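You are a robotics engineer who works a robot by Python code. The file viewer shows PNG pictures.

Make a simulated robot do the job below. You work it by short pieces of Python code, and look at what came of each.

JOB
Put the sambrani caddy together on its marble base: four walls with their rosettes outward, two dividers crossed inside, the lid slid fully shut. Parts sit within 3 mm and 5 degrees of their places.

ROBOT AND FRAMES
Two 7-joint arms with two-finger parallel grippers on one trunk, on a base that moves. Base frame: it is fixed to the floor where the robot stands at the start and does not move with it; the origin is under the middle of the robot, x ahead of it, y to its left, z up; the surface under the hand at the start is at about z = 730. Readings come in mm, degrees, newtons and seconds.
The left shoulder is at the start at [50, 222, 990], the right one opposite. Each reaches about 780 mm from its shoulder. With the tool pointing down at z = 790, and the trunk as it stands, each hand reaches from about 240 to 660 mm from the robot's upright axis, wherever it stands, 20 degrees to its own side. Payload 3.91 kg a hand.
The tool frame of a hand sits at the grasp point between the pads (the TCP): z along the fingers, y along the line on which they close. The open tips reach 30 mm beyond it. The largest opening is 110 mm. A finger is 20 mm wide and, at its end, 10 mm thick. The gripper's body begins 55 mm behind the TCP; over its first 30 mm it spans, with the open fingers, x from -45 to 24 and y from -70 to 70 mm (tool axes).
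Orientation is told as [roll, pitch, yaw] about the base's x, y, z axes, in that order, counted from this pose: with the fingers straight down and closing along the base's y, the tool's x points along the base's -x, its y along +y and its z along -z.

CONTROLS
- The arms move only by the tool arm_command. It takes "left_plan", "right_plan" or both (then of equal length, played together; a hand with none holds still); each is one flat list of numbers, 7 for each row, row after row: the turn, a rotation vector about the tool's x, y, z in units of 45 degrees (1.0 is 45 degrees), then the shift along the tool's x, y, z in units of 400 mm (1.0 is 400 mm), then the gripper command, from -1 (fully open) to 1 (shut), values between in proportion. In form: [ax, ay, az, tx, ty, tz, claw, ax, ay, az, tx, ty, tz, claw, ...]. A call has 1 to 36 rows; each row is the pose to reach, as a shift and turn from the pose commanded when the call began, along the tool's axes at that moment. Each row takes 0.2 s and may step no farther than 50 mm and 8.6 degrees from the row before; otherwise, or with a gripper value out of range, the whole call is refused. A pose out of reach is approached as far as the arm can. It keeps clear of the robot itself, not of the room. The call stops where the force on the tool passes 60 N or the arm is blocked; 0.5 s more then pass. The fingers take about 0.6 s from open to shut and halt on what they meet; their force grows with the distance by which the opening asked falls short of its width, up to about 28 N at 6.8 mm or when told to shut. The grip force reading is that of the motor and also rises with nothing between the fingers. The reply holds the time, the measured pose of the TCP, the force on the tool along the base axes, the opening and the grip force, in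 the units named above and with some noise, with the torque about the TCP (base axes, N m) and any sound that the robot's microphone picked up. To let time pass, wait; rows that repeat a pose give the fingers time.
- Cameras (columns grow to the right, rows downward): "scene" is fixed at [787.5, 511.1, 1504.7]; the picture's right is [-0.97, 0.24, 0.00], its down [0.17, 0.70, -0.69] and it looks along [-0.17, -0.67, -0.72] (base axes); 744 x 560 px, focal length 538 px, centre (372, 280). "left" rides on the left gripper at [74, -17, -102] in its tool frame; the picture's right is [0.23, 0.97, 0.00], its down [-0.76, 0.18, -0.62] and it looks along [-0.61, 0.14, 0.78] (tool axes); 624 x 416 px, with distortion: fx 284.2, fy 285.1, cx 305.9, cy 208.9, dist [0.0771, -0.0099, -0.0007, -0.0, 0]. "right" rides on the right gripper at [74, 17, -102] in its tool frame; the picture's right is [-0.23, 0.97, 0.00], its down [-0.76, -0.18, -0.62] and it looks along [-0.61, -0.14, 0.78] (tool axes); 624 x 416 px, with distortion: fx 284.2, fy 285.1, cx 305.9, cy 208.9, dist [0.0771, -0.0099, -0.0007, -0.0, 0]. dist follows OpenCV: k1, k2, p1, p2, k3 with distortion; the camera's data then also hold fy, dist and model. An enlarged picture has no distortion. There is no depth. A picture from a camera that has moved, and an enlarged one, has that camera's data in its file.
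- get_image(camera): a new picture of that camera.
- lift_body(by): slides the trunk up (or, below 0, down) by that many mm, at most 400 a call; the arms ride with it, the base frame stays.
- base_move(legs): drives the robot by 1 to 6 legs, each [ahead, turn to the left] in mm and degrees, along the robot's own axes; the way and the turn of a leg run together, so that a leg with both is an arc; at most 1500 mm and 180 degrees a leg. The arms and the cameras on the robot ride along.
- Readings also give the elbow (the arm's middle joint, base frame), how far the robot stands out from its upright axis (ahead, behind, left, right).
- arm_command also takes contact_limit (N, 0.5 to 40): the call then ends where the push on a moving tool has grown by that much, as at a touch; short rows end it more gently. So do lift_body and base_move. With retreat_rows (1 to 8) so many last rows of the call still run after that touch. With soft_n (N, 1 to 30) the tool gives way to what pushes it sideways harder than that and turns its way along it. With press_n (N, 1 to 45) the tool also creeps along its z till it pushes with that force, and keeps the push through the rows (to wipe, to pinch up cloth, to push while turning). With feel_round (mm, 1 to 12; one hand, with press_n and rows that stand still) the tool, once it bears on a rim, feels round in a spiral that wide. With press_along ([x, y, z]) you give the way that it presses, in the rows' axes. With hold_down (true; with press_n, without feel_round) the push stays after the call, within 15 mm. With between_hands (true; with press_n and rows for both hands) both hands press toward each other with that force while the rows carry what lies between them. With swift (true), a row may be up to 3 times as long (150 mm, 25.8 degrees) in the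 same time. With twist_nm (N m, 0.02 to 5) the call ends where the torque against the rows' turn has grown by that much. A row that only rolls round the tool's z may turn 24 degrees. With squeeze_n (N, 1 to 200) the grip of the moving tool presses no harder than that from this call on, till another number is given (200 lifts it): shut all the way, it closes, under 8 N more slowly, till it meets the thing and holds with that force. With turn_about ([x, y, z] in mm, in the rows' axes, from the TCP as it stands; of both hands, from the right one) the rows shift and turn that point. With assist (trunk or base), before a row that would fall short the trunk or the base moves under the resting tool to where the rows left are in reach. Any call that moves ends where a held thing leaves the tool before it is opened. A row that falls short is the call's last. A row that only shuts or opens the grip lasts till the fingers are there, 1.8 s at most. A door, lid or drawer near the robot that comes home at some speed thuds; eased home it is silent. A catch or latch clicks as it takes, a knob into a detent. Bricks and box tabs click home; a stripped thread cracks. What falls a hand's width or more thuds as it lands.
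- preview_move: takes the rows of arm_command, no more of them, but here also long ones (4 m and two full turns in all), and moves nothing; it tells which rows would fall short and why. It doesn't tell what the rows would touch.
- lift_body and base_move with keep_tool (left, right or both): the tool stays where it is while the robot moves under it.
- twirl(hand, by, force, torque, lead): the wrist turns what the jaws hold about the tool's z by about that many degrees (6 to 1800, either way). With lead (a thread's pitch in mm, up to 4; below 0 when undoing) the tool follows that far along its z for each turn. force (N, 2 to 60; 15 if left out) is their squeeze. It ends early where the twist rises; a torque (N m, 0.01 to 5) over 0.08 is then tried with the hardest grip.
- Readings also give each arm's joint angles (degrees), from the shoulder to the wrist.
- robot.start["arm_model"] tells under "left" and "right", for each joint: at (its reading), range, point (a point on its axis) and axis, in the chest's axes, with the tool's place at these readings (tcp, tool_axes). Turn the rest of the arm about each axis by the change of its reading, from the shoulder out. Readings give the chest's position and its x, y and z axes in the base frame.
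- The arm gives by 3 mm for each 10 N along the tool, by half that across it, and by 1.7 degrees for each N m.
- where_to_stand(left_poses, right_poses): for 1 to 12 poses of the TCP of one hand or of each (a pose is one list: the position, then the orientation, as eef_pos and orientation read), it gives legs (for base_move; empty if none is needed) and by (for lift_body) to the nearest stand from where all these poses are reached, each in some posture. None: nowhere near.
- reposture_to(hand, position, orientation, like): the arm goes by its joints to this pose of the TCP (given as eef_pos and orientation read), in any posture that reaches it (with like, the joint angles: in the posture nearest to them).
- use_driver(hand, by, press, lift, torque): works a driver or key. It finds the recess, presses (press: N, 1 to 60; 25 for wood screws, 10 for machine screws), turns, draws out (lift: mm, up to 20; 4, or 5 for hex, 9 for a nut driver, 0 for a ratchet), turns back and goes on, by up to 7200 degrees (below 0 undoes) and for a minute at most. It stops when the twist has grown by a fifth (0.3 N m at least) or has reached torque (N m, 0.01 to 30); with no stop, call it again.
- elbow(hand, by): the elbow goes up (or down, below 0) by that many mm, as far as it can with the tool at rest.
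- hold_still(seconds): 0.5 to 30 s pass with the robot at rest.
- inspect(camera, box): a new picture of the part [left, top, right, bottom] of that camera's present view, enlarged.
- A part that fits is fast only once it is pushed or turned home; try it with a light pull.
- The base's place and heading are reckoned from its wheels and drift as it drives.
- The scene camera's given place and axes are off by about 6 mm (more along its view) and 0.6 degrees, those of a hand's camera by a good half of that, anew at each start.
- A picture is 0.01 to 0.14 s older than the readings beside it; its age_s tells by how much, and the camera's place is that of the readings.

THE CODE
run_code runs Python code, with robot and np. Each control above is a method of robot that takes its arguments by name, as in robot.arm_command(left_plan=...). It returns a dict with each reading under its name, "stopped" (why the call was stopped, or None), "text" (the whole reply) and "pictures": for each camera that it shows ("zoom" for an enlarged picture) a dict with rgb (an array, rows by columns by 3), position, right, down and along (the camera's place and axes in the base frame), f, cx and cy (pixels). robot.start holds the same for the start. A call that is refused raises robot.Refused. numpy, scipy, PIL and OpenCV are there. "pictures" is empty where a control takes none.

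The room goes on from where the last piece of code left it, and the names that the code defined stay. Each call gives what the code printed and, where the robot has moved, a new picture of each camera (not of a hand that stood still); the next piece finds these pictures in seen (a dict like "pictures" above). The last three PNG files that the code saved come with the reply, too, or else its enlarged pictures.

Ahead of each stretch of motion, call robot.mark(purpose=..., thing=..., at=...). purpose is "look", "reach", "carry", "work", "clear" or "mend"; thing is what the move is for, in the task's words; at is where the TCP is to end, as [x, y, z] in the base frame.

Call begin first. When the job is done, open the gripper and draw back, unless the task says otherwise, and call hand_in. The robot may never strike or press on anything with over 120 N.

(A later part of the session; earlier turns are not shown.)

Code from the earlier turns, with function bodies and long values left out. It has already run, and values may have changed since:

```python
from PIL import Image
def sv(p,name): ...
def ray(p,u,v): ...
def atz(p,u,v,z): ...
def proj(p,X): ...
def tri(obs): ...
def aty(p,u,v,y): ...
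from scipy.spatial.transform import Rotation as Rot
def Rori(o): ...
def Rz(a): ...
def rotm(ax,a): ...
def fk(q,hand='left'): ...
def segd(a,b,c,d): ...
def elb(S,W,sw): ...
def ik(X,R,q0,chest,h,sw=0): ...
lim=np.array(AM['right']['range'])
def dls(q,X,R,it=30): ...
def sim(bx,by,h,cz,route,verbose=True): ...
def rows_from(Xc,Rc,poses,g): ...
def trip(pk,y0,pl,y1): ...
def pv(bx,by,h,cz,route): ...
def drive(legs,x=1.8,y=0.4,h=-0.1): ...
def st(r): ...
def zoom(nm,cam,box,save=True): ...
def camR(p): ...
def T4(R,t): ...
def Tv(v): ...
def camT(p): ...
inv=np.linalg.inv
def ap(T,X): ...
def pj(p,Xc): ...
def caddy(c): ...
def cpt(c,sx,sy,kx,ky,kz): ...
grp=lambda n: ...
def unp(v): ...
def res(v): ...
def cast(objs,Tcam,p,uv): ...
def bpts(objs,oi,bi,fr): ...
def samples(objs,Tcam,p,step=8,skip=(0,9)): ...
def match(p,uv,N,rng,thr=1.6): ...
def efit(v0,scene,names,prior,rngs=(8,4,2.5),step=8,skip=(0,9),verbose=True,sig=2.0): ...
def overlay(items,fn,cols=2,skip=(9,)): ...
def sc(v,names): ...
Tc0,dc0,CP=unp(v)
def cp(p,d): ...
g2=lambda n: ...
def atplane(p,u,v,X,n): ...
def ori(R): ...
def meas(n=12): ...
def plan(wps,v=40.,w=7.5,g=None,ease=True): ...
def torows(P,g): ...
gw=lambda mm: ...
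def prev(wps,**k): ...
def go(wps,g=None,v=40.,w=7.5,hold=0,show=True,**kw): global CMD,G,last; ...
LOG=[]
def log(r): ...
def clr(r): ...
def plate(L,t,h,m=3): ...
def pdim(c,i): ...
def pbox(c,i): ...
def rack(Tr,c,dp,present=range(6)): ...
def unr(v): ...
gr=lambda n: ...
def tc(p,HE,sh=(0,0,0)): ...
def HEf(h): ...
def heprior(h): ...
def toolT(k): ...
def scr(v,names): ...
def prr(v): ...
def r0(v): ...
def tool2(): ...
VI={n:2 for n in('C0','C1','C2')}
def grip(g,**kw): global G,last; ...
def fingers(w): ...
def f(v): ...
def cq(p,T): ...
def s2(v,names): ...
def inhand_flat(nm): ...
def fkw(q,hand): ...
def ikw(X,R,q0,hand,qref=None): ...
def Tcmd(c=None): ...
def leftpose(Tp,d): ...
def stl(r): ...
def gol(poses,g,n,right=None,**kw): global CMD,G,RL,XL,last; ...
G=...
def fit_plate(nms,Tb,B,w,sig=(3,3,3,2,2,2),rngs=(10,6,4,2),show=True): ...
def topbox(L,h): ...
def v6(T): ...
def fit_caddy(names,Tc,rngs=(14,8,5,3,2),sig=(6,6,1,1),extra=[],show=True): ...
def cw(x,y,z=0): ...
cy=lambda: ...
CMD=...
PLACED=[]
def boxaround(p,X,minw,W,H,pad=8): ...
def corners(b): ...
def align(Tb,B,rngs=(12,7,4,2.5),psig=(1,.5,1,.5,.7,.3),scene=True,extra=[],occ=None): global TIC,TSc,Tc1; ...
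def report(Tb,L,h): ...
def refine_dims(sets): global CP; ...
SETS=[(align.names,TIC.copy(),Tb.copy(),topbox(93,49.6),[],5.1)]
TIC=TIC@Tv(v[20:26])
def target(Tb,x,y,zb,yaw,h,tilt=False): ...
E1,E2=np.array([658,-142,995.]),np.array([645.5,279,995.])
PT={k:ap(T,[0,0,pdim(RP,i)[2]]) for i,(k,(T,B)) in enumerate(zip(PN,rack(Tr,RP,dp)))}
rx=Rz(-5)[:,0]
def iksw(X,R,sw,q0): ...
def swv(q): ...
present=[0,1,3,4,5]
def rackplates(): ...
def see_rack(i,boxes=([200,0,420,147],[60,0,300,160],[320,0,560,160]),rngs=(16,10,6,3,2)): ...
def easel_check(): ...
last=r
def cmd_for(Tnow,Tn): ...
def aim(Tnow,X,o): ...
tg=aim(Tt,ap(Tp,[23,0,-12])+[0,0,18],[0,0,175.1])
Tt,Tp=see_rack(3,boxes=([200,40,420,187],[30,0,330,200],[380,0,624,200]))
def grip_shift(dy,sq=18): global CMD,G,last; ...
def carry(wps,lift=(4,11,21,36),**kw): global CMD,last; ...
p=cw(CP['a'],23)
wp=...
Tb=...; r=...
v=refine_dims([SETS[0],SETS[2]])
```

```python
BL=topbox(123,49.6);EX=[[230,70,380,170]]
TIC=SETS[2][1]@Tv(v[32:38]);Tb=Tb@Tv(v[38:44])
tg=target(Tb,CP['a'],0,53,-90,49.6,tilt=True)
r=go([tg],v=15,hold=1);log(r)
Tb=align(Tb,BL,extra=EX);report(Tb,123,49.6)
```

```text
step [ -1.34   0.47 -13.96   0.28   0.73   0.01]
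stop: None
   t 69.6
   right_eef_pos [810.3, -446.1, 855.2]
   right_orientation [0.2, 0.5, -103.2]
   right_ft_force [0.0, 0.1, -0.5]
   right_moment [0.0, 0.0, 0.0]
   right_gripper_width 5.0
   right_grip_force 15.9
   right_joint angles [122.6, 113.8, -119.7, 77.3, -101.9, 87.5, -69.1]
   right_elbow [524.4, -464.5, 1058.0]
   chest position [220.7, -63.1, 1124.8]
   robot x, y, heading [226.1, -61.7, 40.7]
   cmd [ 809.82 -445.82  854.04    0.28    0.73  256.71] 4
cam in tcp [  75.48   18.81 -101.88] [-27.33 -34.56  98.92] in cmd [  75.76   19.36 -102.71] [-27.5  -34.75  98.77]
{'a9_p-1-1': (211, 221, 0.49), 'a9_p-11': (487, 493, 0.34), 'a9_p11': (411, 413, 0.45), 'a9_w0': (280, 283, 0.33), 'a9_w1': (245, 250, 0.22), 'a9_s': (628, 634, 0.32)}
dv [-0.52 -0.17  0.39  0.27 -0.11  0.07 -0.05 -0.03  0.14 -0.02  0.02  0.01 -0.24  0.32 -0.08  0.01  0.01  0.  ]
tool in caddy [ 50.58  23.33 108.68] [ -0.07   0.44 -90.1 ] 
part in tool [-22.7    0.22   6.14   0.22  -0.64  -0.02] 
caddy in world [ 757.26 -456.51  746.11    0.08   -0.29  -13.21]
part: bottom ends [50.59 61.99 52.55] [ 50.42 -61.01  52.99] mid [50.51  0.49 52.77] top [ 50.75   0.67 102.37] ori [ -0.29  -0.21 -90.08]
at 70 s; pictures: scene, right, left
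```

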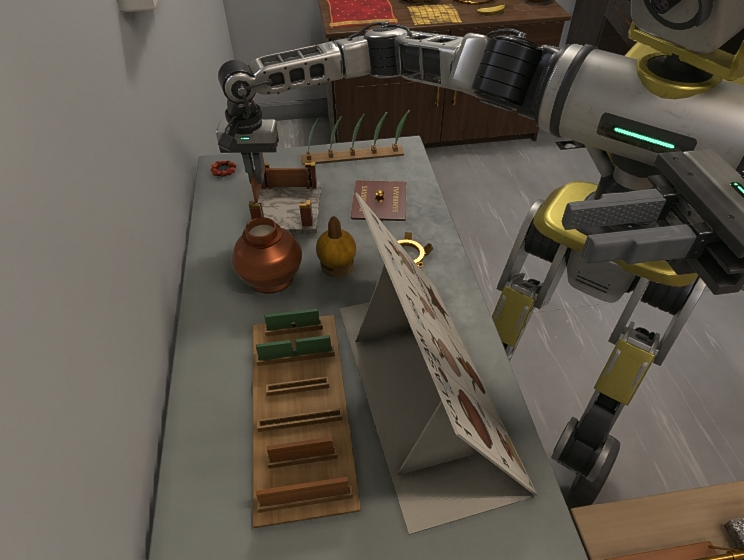

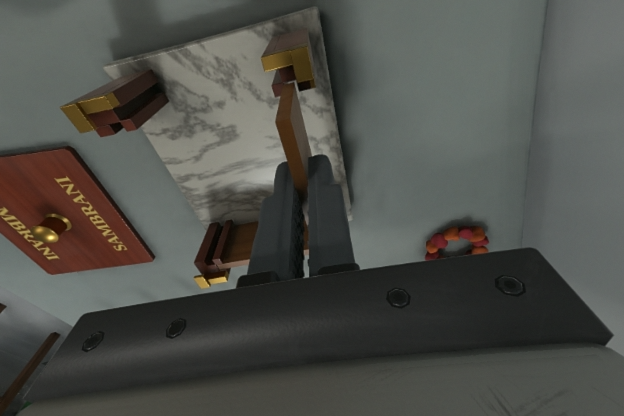

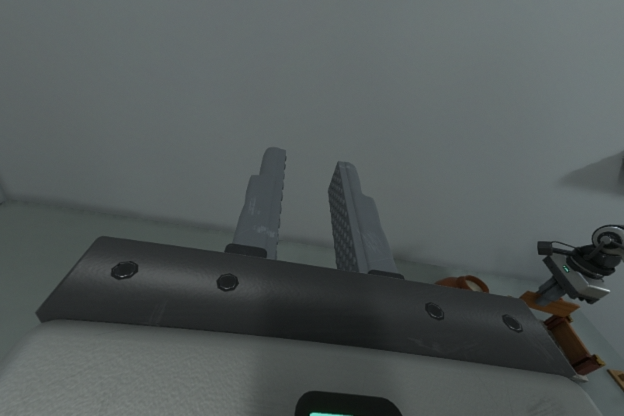

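```python
t1=target(Tb,CP['a'],0,51,-90,49.6);t2=target(Tb,CP['a'],0,42,-90,49.6)
r=go([t1,t2],v=2.5,contact_limit=3.5);log(r)
Tb=align(Tb,BL,extra=EX,psig=(1,.5,1,.5,1.5,.3));report(Tb,123,49.6)
```

```text
step [ 0.22 -0.55 -1.77  0.   -0.    0.08]
step [  0.28  -0.52 -10.77   0.    -0.     0.08]
stop: None
   t 71.2
   right_eef_pos [811.2, -446.0, 845.2]
   right_orientation [0.2, 0.5, -103.2]
   right_ft_force [-0.5, -0.2, -0.4]
   right_moment [0.01, -0.01, -0.01]
   right_gripper_width 5.0
   right_grip_force 16.6
   right_joint angles [122.5, 113.7, -121.7, 76.6, -101.4, 85.4, -69.3]
   right_elbow [525.2, -465.8, 1058.6]
   chest position [220.7, -63.1, 1124.8]
   robot x, y, heading [226.1, -61.7, 40.7]
   cmd [ 810.1  -446.33  843.27    0.28    0.73  256.79] 6
cam in tcp [  73.23   17.59 -101.3 ] [-27.37 -34.58  98.79] in cmd [  74.24   18.71 -102.9 ] [-27.52 -34.8   98.71]
{'a10_p-1-1': (188, 197, 0.51), 'a10_p-11': (497, 503, 0.35), 'a10_p11': (408, 418, 0.4), 'a10_w0': (286, 289, 0.4), 'a10_w1': (260, 264, 0.3), 'a10_s': (626, 639, 0.3)}
dv [-0.65 -0.39  0.51  0.27 -0.12  0.11 -0.03 -0.02  0.18 -0.01  0.1   0.01 -0.13  0.18 -0.08  0.    0.01  0.  ]
tool in caddy [50.64 22.32 98.29] [ -0.08   0.41 -90.09] 
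part in tool [-22.73   0.2    6.32   0.21  -0.55  -0.01] 
caddy in world [ 757.45 -456.46  746.23    0.09   -0.29  -13.16]
part: bottom ends [50.63 61.01 42.06] [ 50.46 -61.99  42.36] mid [50.55 -0.49 42.21] top [50.79 -0.37 91.81] ori [ -0.29  -0.14 -90.08]
at 71 s; pictures: scene, right
```

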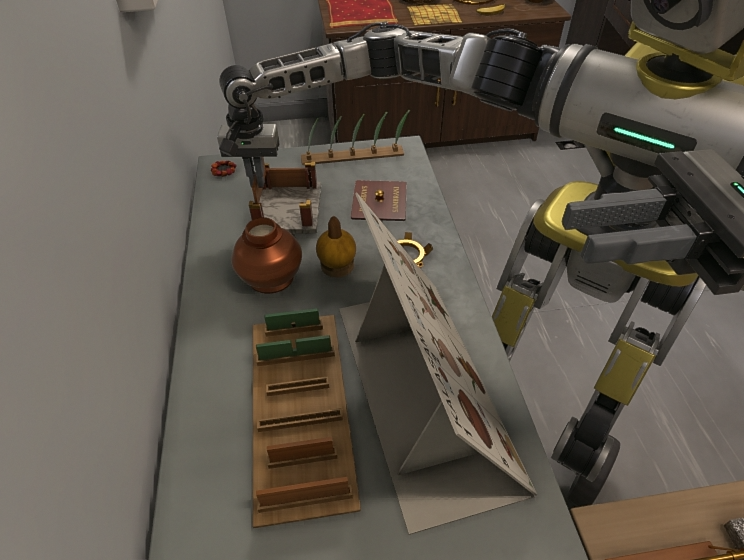

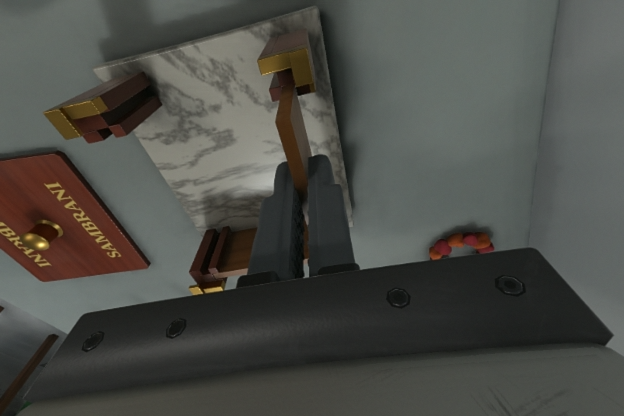

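```python
t2=target(Tb,CP['a'],0,-1.0,-90,49.6)
r=go([t2],v=5,contact_limit=5);log(r)
Tb=align(Tb,BL,extra=EX,psig=(1,.5,1,.5,1.5,.3));report(Tb,123,49.6)
```

```text
step [  0.71   0.58 -43.2    0.    -0.     0.08]
stop: None
   t 73.6
   right_eef_pos [811.2, -447.2, 802.0]
   right_orientation [0.2, 0.4, -103.2]
   right_ft_force [0.6, -1.6, 1.1]
   right_moment [-0.16, 0.06, -0.05]
   right_gripper_width 5.0
   right_grip_force 16.6
   right_joint angles [125.3, 112.7, -131.9, 73.3, -99.8, 77.8, -69.8]
   right_elbow [525.8, -463.6, 1058.3]
   chest position [220.5, -63.0, 1124.7]
   robot x, y, heading [226.1, -61.7, 40.7]
   cmd [ 810.81 -445.75  800.07    0.28    0.73  256.86] 10
cam in tcp [  76.76   18.47 -102.2 ] [-27.58 -34.55  98.82] in cmd [  76.03   19.41 -103.68] [-27.8  -34.87  98.8 ]
{'a11_p-1-1': (37, 37, 0.76), 'a11_p-11': (473, 480, 0.44), 'a11_p11': (413, 415, 0.42), 'a11_w0': (358, 359, 0.38), 'a11_w1': (462, 466, 0.46), 'a11_s': (518, 522, 0.27)}
dv [-0.5  -1.4  -0.1   0.32 -0.13  0.13  0.05  0.1  -0.66 -0.02 -0.56 -0.11 -0.02  0.1  -0.03 -0.    0.    0.01]
tool in caddy [50.47 22.95 56.23] [ -0.06   0.23 -90.1 ] 
part in tool [-22.68   0.3    5.66   0.19  -1.11  -0.12] 
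caddy in world [ 758.24 -456.9   745.57    0.1    -0.33  -13.14]
part: bottom ends [50.49 61.03 -0.06] [ 50.54 -61.95   1.82] mid [50.52 -0.46  0.88] top [50.73  0.3  50.48] ori [ -0.24  -0.87 -89.98]
at 74 s; pictures: scene, right
```

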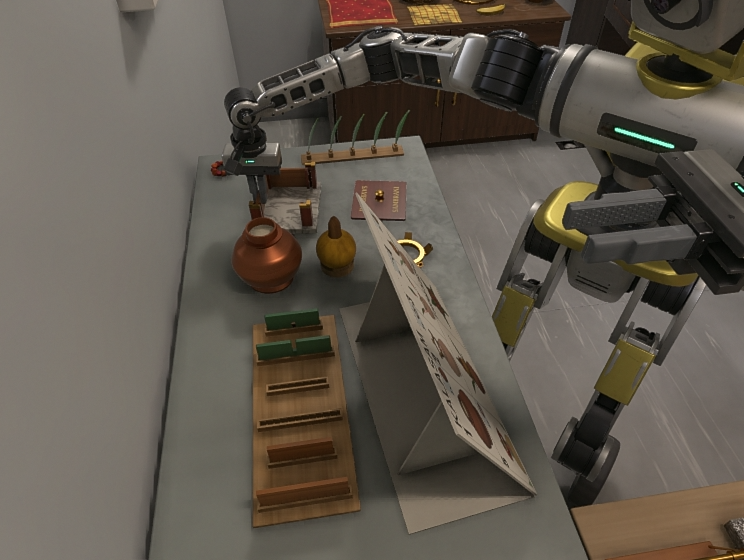

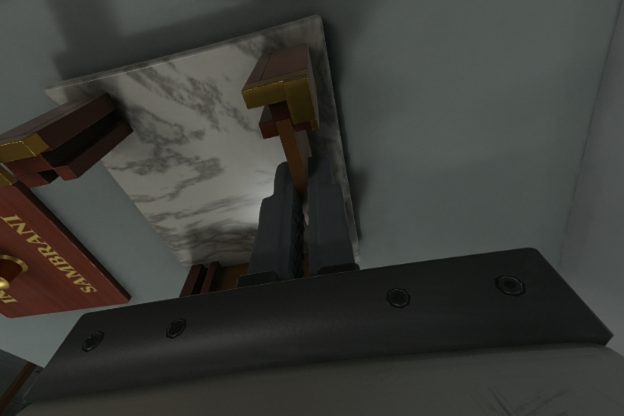

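```python
robot.mark(purpose='clear',thing='first long wall',at=[811,-447,850])
r=grip(gw(24));log(r)
Tb=align(Tb,BL,extra=EX+[[230,150,400,275]],psig=(1,.5,1,.5,1.5,.3));report(Tb,123,49.6)
def dls2(q,X,R,k,qm):
    q=q.copy()
    for it in range(6):
        x,r_,pts,ax=fk(q,'right')
        e=np.r_[(X-x)/1000,Rot.from_matrix(R@r_.T).as_rotvec()*0.3];J=np.r_[np.cross(ax,x-pts).T/1000,ax.T*0.3];fr=np.ones(7)
        for _ in range(3):
            Jf=J*fr;Jp=Jf.T@inv(Jf@Jf.T+1e-5*np.eye(6));dq=np.degrees(Jp@e)+((np.diag(fr)-Jp@Jf)@(k*(qm-q)) if it==0 else 0)
            bad=((q+dq<lim[:,0])|(q+dq>lim[:,1]))&(fr>0)
            if not bad.any():break
            fr[bad]=0
        q=np.clip(q+dq,lim[:,0],lim[:,1])
    return q
def simq(q,P,k=0.,qm=lim.mean(1),cz=None):
    c=np.array(last['chest position']);A=np.array(last['chest axes']);q=np.array(q,float);out=[]
    if cz:c[2]=cz
    for p in P:
        q=dls2(q,A@(p[:3]-c),A@Rori(p[3:]),k,qm);pts=fk(q,'right')[2]@A+c
        out.append((swv(q),min(segd(pts[1],pts[3],E1,E2),segd(pts[3],pts[5],E1,E2))))
    return q,np.array(out)
def planfrom(c,wps,**k):
    global CMD
    c0=CMD;CMD=np.array(c,float);P=plan(wps,**k);CMD=c0;return P
cases=[([47.8,124.1,-94.2,87.5,-60.1,53.6,6.4],planfrom([720,-515,871,0,0,166.6],[[740,-450,900,0,0,168],[780,-330,915,0,0,170],[805,-180,915,0,0,172],[828,82,885,0,0,175]]),121),
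([110.9,27.3,-145.8,66.1,-49.6,60.4,63.8],planfrom([828,82,885,0,0,175],[[828,82,794,0,0,175]],v=30),51.5),
([94.2,29.2,-132.9,59.7,-63.2,57.8,66.9],planfrom([828,82,794,0,0,175],[[828,82,830,0,0,175]]+wp),100)]
for k in (0,.005,.02):
    print(k,[(round(simq(q,P,k)[1][-1,0]),s_) for q,P,s_ in cases])
```

```text
stop: None
   t 74.2
   right_eef_pos [811.8, -445.2, 801.3]
   right_orientation [0.3, 0.9, -103.3]
   right_ft_force [0.2, 0.1, -0.7]
   right_moment [0.01, -0.02, -0.04]
   right_gripper_width 24.1
   right_grip_force 0.1
   right_joint angles [125.4, 112.8, -132.0, 73.1, -99.5, 77.5, -70.1]
   right_elbow [530.3, -461.0, 1053.4]
   chest position [220.6, -63.1, 1124.6]
   robot x, y, heading [226.1, -61.7, 40.7]
cam in tcp [  72.66   17.33 -100.68] [-27.52 -34.65  98.68] in cmd [  73.09   18.34 -102.12] [-27.35 -34.56  98.87]
{'a12_p-1-1': (22, 22, 0.94), 'a12_p-11': (471, 478, 0.42), 'a12_p1-1': (23, 23, 0.22), 'a12_p11': (417, 422, 0.28), 'a12_w0': (356, 358, 0.34), 'a12_w1': (478, 481, 0.43), 'a12_w2': (133, 133, 0.12), 'a12_s': (522, 525, 0.28)}
dv [-0.65 -0.94 -0.38  0.35 -0.22  0.06  0.09 -0.01 -0.62  0.02  0.17  0.08 -0.04  0.08  0.02 -0.    0.    0.01]
tool in caddy [50.43 22.82 55.05] [ -0.06   0.64 -90.09] 
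part in tool [-22.58   0.29   5.05   0.21  -0.93  -0.04] 
caddy in world [ 757.85 -456.51  745.24    0.17   -0.38  -13.22]
part: bottom ends [50.5  61.54 -0.16] [ 50.4  -61.46   0.47] mid [50.45  0.04  0.15] top [50.68  0.3  49.75] ori [ -0.27  -0.29 -90.05]
0 [(127, 121), (39, 51.5), (116, 100)]
0.005 [(127, 121), (40, 51.5), (109, 100)]
0.02 [(127, 121), (42, 51.5), (93, 100)]
at 74 s; pictures: scene, right, left
```

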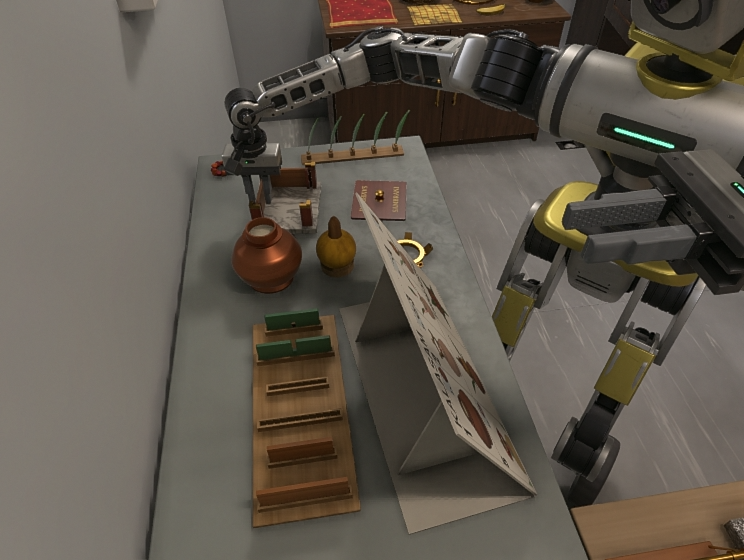

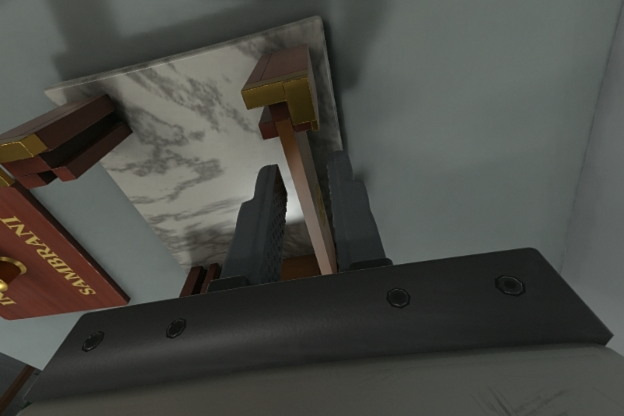

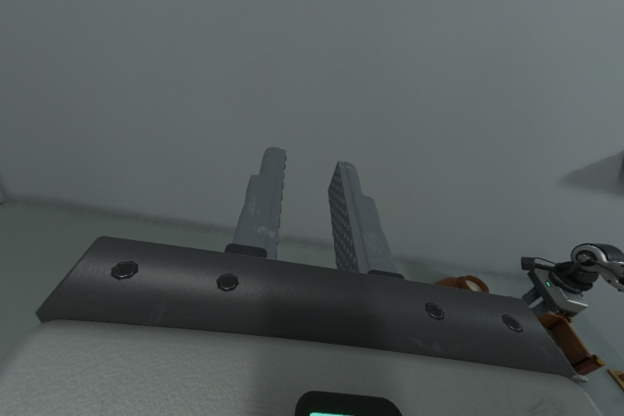

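```python
PLACED.append((T4(Rz(90),[CP['a'],0,0]),plate(123,6,49.6,5)))
CMD[:3]=toolT(-1)[:3,3]
g3=PT['W3']-rx*23+[0,0,6];print(g3);q=last['right_joint angles']
for y1 in (175,355):
    f=lambda a:256.8+(y1-256.8)*a
    wp=[[CMD[0],CMD[1],850,0,0,256.8],[812,-400,905,0,0,f(.1)],[812,-280,920,0,0,f(.35)],[810,-80,920,0,0,f(.75)],[g3[0],g3[1],890,0,0,y1]]
    P=plan(wp+[[*g3,0,0,y1]]);qq,o=simq(q,P,.012);print(y1,qq,o.T.round(),sep='\n')
    y2=346.8 if y1==175 else 166.8;p=cw(23,CP['b']);f=lambda a:y1+(y2-y1)*a
    back=[[g3[0],g3[1],830,0,0,y1],[800,100,900,0,0,f(.03)],[810,-100,945,0,0,f(.4)],[800,-280,945,0,0,f(.8)],[p[0],p[1],905,0,0,y2],[p[0],p[1],800,0,0,y2]]
    print(prev(wp+[[*g3,0,0,y1]]+back));print(simq(qq,planfrom(P[-1],back),.012)[0])
```

```text
[787.6  147.3  794.42]
175
[  82.72   24.74 -107.38   55.62  -83.81   69.43   76.26]
[[ 91.  95.  98.  99.  98.  96.  93.  90.  88.  85.  83.  81.  80.  79.  78.  77.  77.  76.  75.  75.  75.]
 [280. 282. 282. 281. 275. 252. 229. 208. 191. 179. 171. 166. 163. 161. 160. 157. 147. 137. 114.  94.  83.]]
every row is in reach
[  82.6   105.19 -111.52   85.02  -85.1    61.66 -148.08]
355
[  81.16   25.14 -103.87   55.61  -86.68   70.95 -103.6 ]
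[[ 91.  95.  98.  98.  97.  95.  93.  91.  89.  87.  85.  84.  82.  81.  81.  80.  80.  80.  79.  79.  78.  78.]
 [280. 282. 282. 281. 279. 258. 237. 217. 201. 187. 177. 169. 164. 161. 158. 155. 152. 141. 130. 110.  90.  79.]]
every row is in reach
[  79.78  104.91 -109.67   85.02  -84.21   60.86   31.83]
at 74 s; pictures: scene
```

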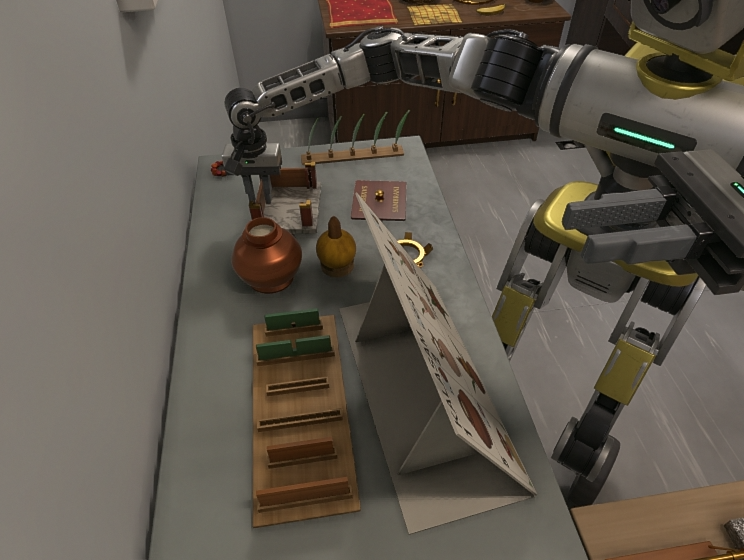

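```python
y1=175;f=lambda a:256.8+(y1-256.8)*a
robot.mark(purpose='reach',thing='second short wall',at=[float(x) for x in g3])
r=go([[CMD[0],CMD[1],850,0,0,256.8],[812,-400,905,0,0,f(.1)],[812,-280,922,0,0,f(.35)],[810,-80,925,0,0,f(.75)],[g3[0],g3[1],905,0,0,y1]],g=gw(26));log(r);clr(r);print(swv(r['right_joint angles']))
print(simq(r['right_joint angles'],plan([[*g3,0,0,175]]),.012))
Tt,Tp=see_rack(4,boxes=([130,0,400,180],[200,0,420,147],[400,0,624,150]))
```

```text
stop: None
   t 78.6
   right_eef_pos [784.9, 148.6, 907.3]
   right_orientation [-0.1, 0.0, 175.0]
   right_ft_force [0.4, 0.8, -0.1]
   right_moment [0.01, -0.01, 0.04]
   right_gripper_width 27.3
   right_grip_force 0.1
   right_joint angles [100.9, 26.9, -116.9, 64.6, -71.4, 74.7, 78.5]
   right_elbow [687.5, -113.3, 1167.7]
   chest position [220.7, -63.7, 1123.8]
   robot x, y, heading [226.1, -61.7, 40.7]
   cmd [787.6 147.3 905.    0.    0.  175. ] 19
cam in tcp [  74.81   17.27 -100.93] [-27.36 -34.58  98.8 ] in cmd [  72.     16.39 -103.2 ] [-27.29 -34.67  98.76]
easel clearance (axis): upper 165 fore 159
66.24434332636494
(array([  87.3 ,   22.93, -117.84,   55.55,  -74.82,   65.  ,   75.34]), array([[ 66.1 , 149.8 ],
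       [ 65.7 , 133.25],
       [ 65.25, 115.47],
       [ 64.92,  99.72],
       [ 64.88,  91.62]]))
{'k13_0': (185, 191, 0.08), 'k13_1': (188, 195, 0.09), 'k13_2': (84, 92, 0.26)}
dv [ 0.14  0.36 -0.41 -0.06  0.05  0.09]
panel top in tool [ 25.01   0.68 118.75] tool [785.48 148.14 907.13] [ -0.05   0.08 174.86]
at 79 s; pictures: scene, right, left, ov.png
```

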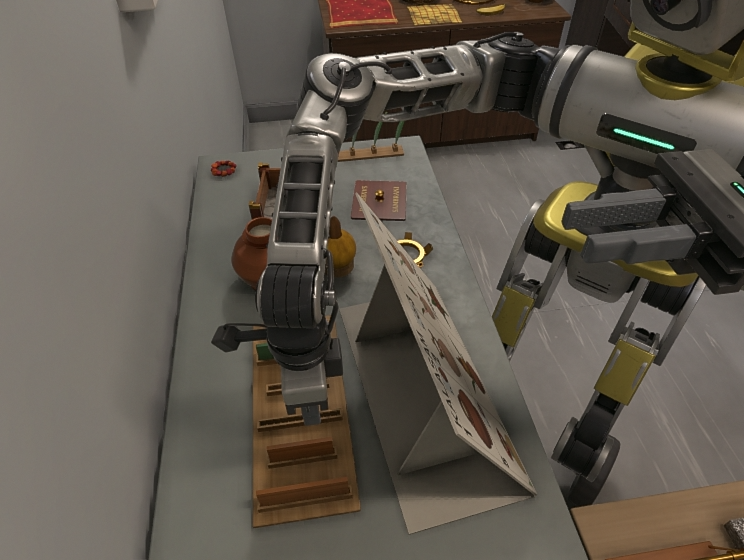

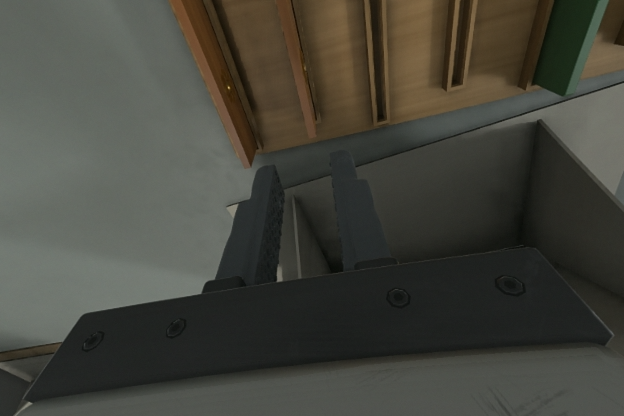

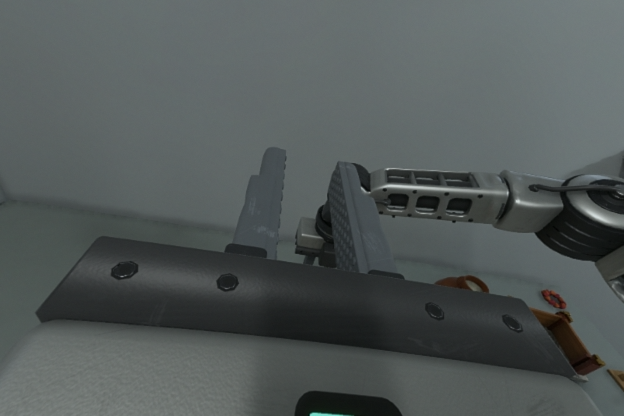

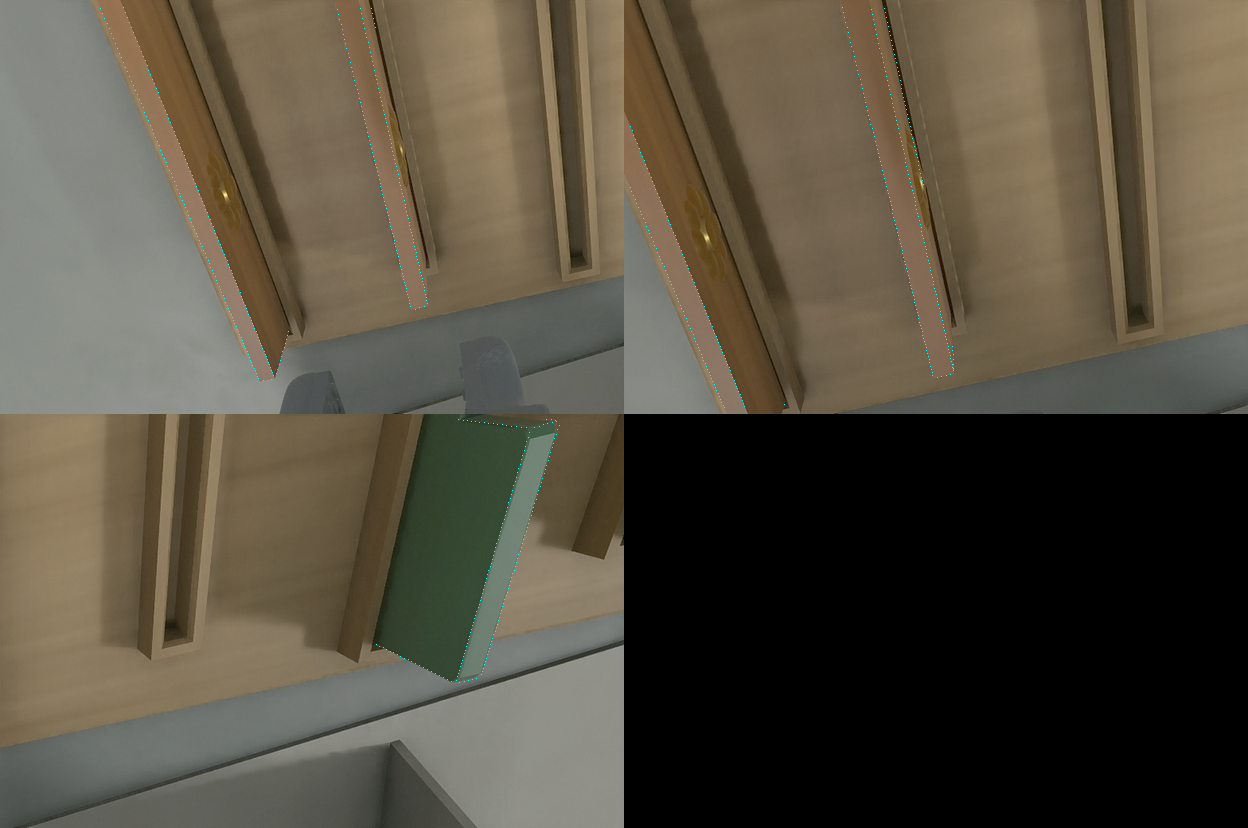

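```python
tg=aim(Tt,ap(Tp,[-22.5,0,-12])+[0,0,18],[0,0,175.1]);print(tg)
r=go([tg],g=gw(18),v=30);log(r);clr(r);print(swv(r['right_joint angles']))
Tt,Tp=see_rack(4,boxes=([180,0,400,147],[30,20,330,220],[200,110,420,257]))
easel_check()
```

```text
[790.22 146.43 792.29   0.     0.   175.1 ]
stop: None
   t 80.3
   right_eef_pos [789.8, 148.5, 793.8]
   right_orientation [-0.1, 0.0, 174.9]
   right_ft_force [-0.5, 0.5, -0.4]
   right_moment [0.01, 0.01, -0.02]
   right_gripper_width 18.1
   right_grip_force 0.0
   right_joint angles [87.3, 22.9, -118.1, 55.4, -74.6, 64.7, 75.3]
   right_elbow [678.8, -96.0, 1104.1]
   chest position [220.7, -63.6, 1123.8]
   robot x, y, heading [226.1, -61.7, 40.7]
   cmd [790.22 146.43 792.29   0.     0.   175.1 ] 6
cam in tcp [  73.94   17.22 -100.83] [-27.31 -34.36  98.72] in cmd [  73.28   15.63 -102.31] [-27.19 -34.51  98.87]
easel clearance (axis): upper 107 fore 91
64.62625665489607
{'k14_0': (88, 91, 0.07), 'k14_1': (206, 208, 0.06), 'k14_2': (115, 120, 0.09)}
dv [-0.13  0.98 -0.51 -0.01 -0.03  0.07]
panel top in tool [20.9   0.17  5.18] tool [789.73 147.34 793.58] [ -0.06   0.08 174.84]
easel shift px [[-0.10000000149011612, -0.0], [0.30000001192092896, 0.4000000059604645], [-0.0, 0.0], [0.30000001192092896, 0.0], [-0.0, -0.0], [0.0, -0.10000000149011612], [-0.10000000149011612, 0.0], [-0.30000001192092896, 0.5]]
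at 80 s; pictures: scene, right, ov.png
```

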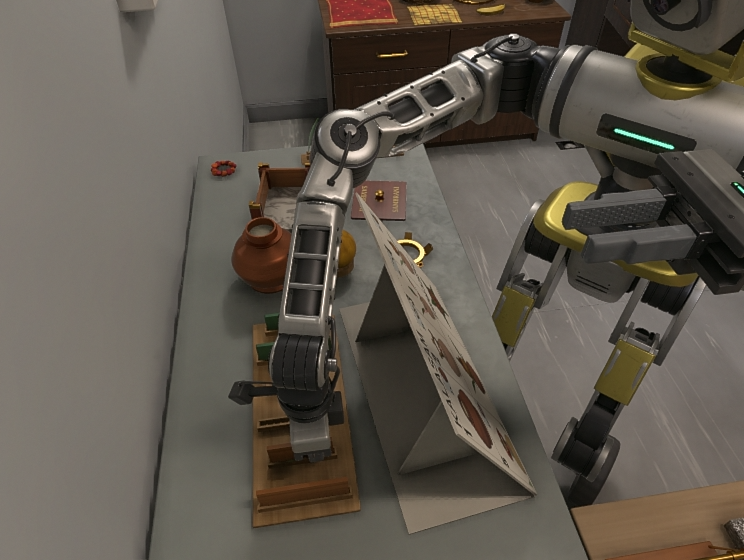

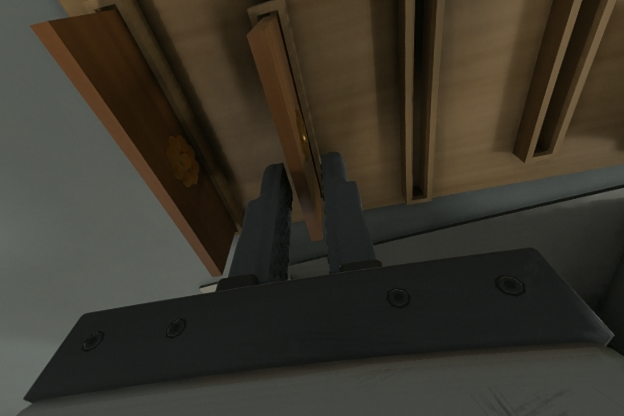

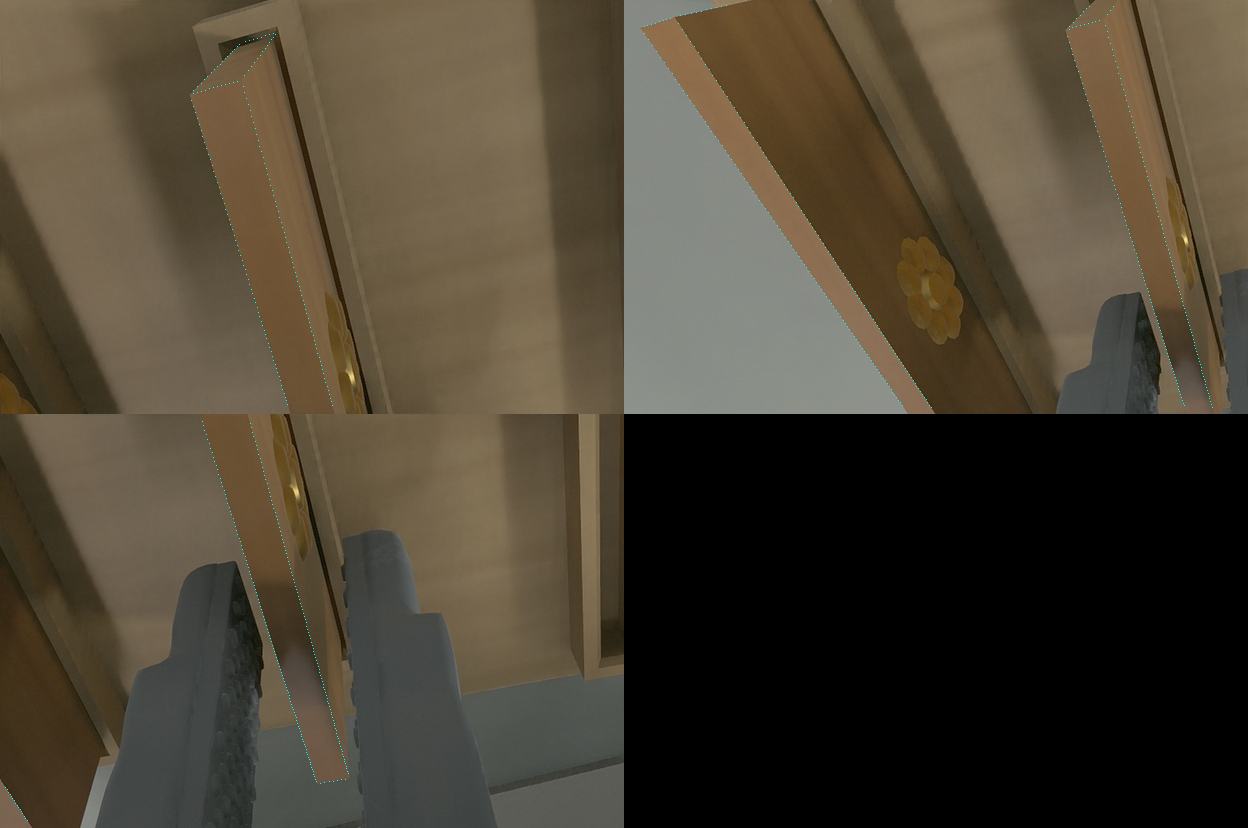

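```python
def grip_shift(dx,dy,sq=18):
    global CMD,G,last
    r=robot.arm_command(right_plan=[0,0,0,dx/400,dy/400,0,G,0,0,0,dx/400,dy/400,0,1],squeeze_n=sq);CMD[:3]+=Rori(CMD[3:])@[dx,dy,0];G=1;last=r
    print('grip',r['right_gripper_width'],r['right_grip_force'],r['right_ft_force']);return 4<r['right_gripper_width']<6 and r['right_grip_force']>12
BS=topbox(93,49.6);Tc1=T4(Rz(-13.22),[757,-456.7,745.8])
p=cw(23,CP['b']);f=lambda a:175+(346.8-175)*a
wp=[[800,105,900,0,0,f(.03)],[810,-100,942,0,0,f(.4)],[803,-280,942,0,0,f(.8)],[p[0],p[1]+4,905,0,0,346.8],[p[0],p[1],867,0,0,346.8]]
if grip_shift(-2,0):
    robot.mark(purpose='carry',thing='second short wall',at=[p[0],p[1],801])
    r=carry(wp);present.remove(4)
    if not r['stopped']:
        Tb=align(Tv([22.8,0.25,5.4,0.2,0,0]),BS);report(Tb,93,49.6)
```

```text
grip 5.0 23.4 [-0.1, -0.2, 0.1]
stop: None
   t 87.9
   right_eef_pos [794.1, -397.5, 866.7]
   right_orientation [-0.2, -0.1, -13.5]
   right_ft_force [-0.5, -0.5, -0.4]
   right_moment [0.01, 0.01, 0.0]
   right_gripper_width 5.1
   right_grip_force 17.6
   right_joint angles [119.2, 114.9, -117.1, 90.0, -102.0, 89.9, -148.0]
   right_elbow [514.3, -469.0, 1061.7]
   chest position [220.8, -63.6, 1124.2]
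   robot x, y, heading [226.1, -61.7, 40.7]
cam in tcp [  71.68   16.64 -101.78] [-27.21 -34.54  98.76] in cmd [  72.18   17.73 -101.3 ] [-27.09 -34.88  98.96]
easel clearance (axis): upper 283 fore 288
swivel 98.13398493469514
{'a15_p-1-1': (427, 429, 0.61), 'a15_p-11': (238, 295, 0.46), 'a15_p1-1': (288, 289, 0.54), 'a15_p11': (174, 179, 0.16), 'a15_w0': (226, 245, 0.16), 'a15_s': (638, 642, 0.34)}
dv [ 1.16 -0.51 -0.34 -0.02 -0.04 -0.07 -0.14  0.14 -1.24  0.09 -0.48  0.02  0.21  0.17 -0.05  0.   -0.01  0.01]
tool in caddy [ 22.4   65.31 121.02] [-0.22 -0.05 -0.25] 
part in tool [22.66  0.4   4.16  0.29 -0.48  0.02] 
caddy in world [ 758.09 -456.45  745.5    -0.01    0.04  -13.29]
part: bottom ends [-46.3   65.56  66.83] [46.7  65.12 67.68] mid [ 0.2  65.34 67.25] top [ -0.25  65.79 116.85] ori [-0.51 -0.53 -0.27]
at 88 s; pictures: scene, right, left
```

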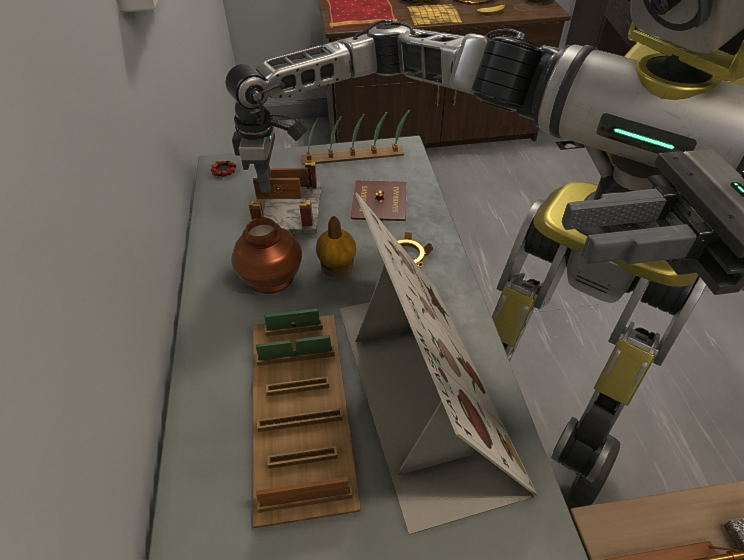

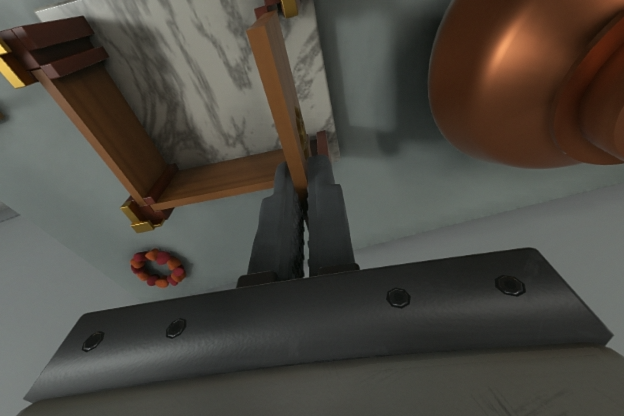

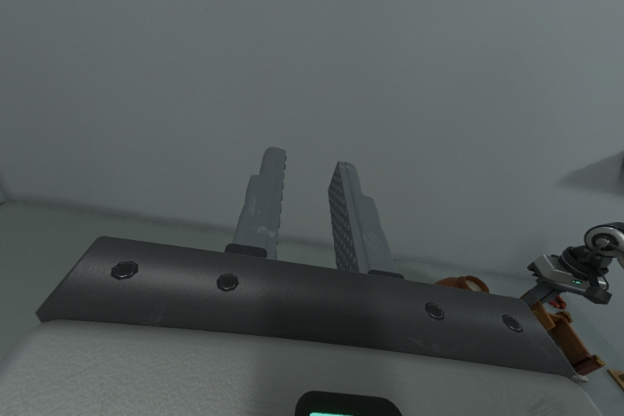

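```python
Tb=align(Tb,BS,rngs=(5,3,2));report(Tb,93,49.6)
ta=target(Tb,0,CP['b'],53,0,49.6,tilt=True);tb=target(Tb,0,CP['b'],53,0,49.6)
r=go([0.65*ta+0.35*tb],v=15,hold=1);log(r)
Tb=align(Tb,BS);report(Tb,93,49.6)
Image.open('ov.png').resize((1500,752)).save('ovs.png')
```

```text
{'a16_p-1-1': (294, 427, 0.55), 'a16_p-11': (150, 278, 0.24), 'a16_p1-1': (269, 288, 0.51), 'a16_p11': (187, 193, 0.19), 'a16_w0': (192, 236, 0.18), 'a16_s': (592, 642, 0.3)}
dv [-0.23 -0.55 -0.22 -0.05  0.23  0.31  0.07  0.01 -0.08  0.01  0.06  0.01  0.01  0.13 -0.05 -0.    0.    0.01]
tool in caddy [ 23.79  65.26 120.91] [-0.2   0.22 -0.62] 
part in tool [22.73  0.41  4.07  0.3  -0.42  0.03] 
caddy in world [ 757.66 -456.52  745.54   -0.07   -0.22  -12.91]
part: bottom ends [-45.29  66.    67.16] [47.71 64.95 67.49] mid [ 1.21 65.47 67.33] top [  1.05  65.91 116.92] ori [-0.5  -0.2  -0.65]
step [ -0.92   0.33 -14.41   0.49   0.2    0.66]
step [ -1.     0.83 -14.33  -0.    -0.     0.65]
stop: None
   t 88.9
   right_eef_pos [791.6, -397.4, 853.9]
   right_orientation [0.3, 0.0, -12.5]
   right_ft_force [0.0, 0.4, 0.3]
   right_moment [-0.02, 0.0, 0.0]
   right_gripper_width 5.1
   right_grip_force 17.1
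   right_joint angles [118.7, 115.0, -119.4, 89.6, -101.5, 86.8, -149.1]
   right_elbow [512.8, -469.6, 1063.5]
   chest position [220.8, -63.6, 1124.2]
   robot x, y, heading [226.1, -61.7, 40.7]
   cmd [ 793.48 -397.44  852.62    0.32    0.13  347.45] 4
cam in tcp [  71.32   19.13 -100.3 ] [-27.36 -34.49  98.8 ] in cmd [  73.4    18.75 -101.42] [-27.47 -34.58  98.73]
{'a17_p-1-1': (349, 350, 0.67), 'a17_p-11': (327, 328, 0.29), 'a17_p1-1': (298, 298, 0.63), 'a17_p11': (106, 107, 0.11), 'a17_w0': (234, 234, 0.15), 'a17_s': (614, 621, 0.39)}
dv [ 0.33 -0.71  0.74  0.17 -0.17 -0.05 -0.75 -0.04  0.23 -0.01  0.14  0.01  0.25  0.06  0.04 -0.   -0.01  0.01]
tool in caddy [ 21.01  66.01 106.43] [ 0.15 -0.11  0.74] 
part in tool [21.98  0.37  4.3   0.29 -0.28  0.04] 
caddy in world [ 757.18 -455.67  746.41    0.19    0.15  -13.27]
part: bottom ends [-47.12  65.43  52.17] [45.87 66.56 52.81] mid [-0.63 65.99 52.49] top [ -0.97  66.11 102.09] ori [-0.14 -0.39  0.7 ]
at 89 s; pictures: scene, right, ovs.png
```

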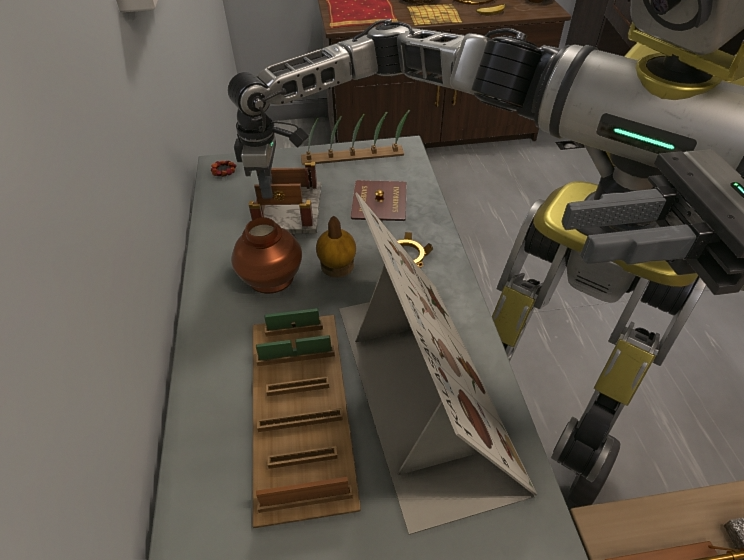

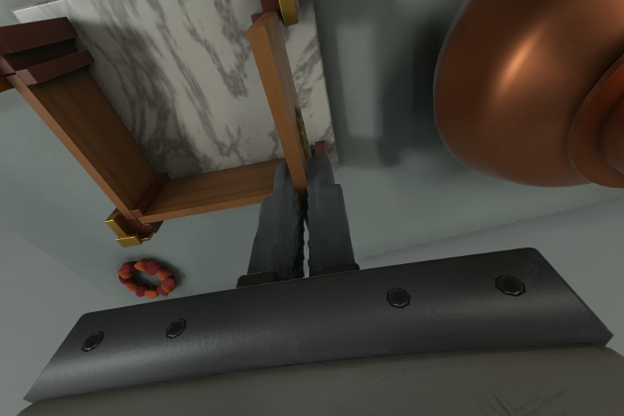

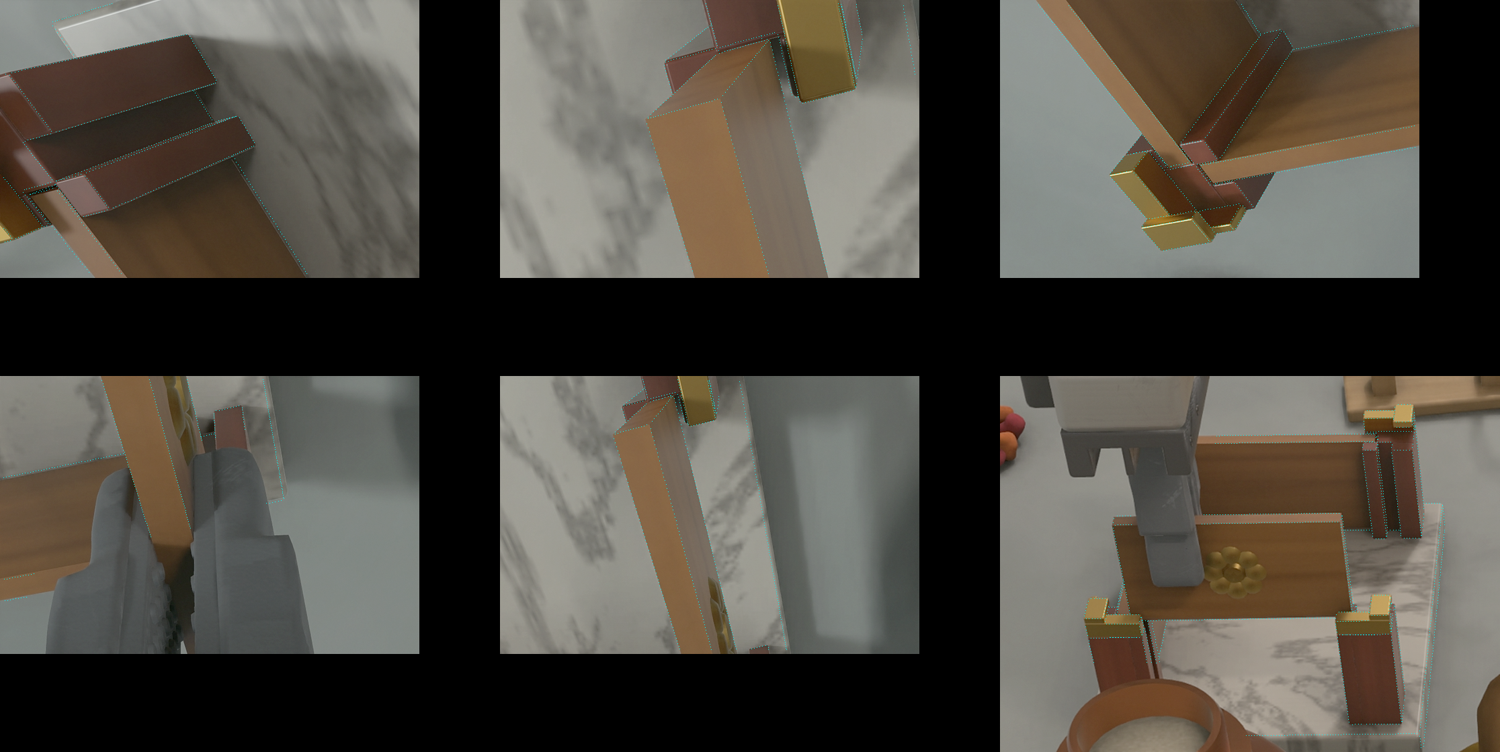

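```python
RG=(20,12,8,5,3,2)
Tb=align(Tb,BS,rngs=RG);report(Tb,93,49.6)
t1=target(Tb,0,CP['b'],51,0.08,49.6)
r=go([t1],v=15,hold=1,show=False);log(r)
Tb=align(Tb,BS,rngs=RG);report(Tb,93,49.6)
```

```text
{'a18_p-1-1': (347, 350, 0.56), 'a18_p-11': (318, 328, 0.26), 'a18_p1-1': (297, 298, 0.64), 'a18_p11': (105, 106, 0.09), 'a18_w0': (233, 234, 0.13), 'a18_s': (611, 621, 0.38)}
dv [ 0.32 -0.79  0.68  0.14 -0.15 -0.07 -0.01 -0.02  0.15 -0.01  0.    0.    0.25  0.04  0.07 -0.   -0.01  0.01]
tool in caddy [ 21.02  65.93 106.49] [ 0.18 -0.09  0.75] 
part in tool [21.97  0.35  4.44  0.28 -0.28  0.04] 
caddy in world [ 757.19 -455.66  746.39    0.15    0.14  -13.28]
part: bottom ends [-47.12  65.35  52.11] [45.87 66.5  52.71] mid [-0.63 65.93 52.41] top [ -0.95  66.01 102.01] ori [-0.09 -0.37  0.71]
step [ 0.51 -0.54 -1.42 -0.    0.   -0.63]
cam in tcp [  72.15   17.8  -100.98] [-27.33 -34.65  98.68] in cmd [  74.13   17.95 -101.63] [-27.51 -34.65  98.62]
{'a19_p-1-1': (346, 346, 0.47), 'a19_p-11': (325, 331, 0.23), 'a19_p1-1': (297, 298, 0.65), 'a19_p11': (104, 105, 0.1), 'a19_w0': (240, 240, 0.17), 'a19_s': (608, 617, 0.35)}
dv [ 0.7  -0.37  0.28  0.08 -0.11 -0.14  0.02  0.03 -0.22  0.02 -0.03 -0.    0.18  0.09  0.03 -0.   -0.01  0.01]
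tool in caddy [ 21.04  65.94 105.4 ] [ 0.26 -0.09  0.25] 
part in tool [21.99  0.38  4.23  0.29 -0.3   0.04] 
caddy in world [ 757.46 -456.21  746.02    0.1     0.1   -13.36]
part: bottom ends [-47.11  66.04  51.22] [45.89 66.37 51.86] mid [-0.61 66.21 51.54] top [ -0.95  66.24 101.14] ori [-0.04 -0.39  0.21]
at 90 s; pictures: scene
```

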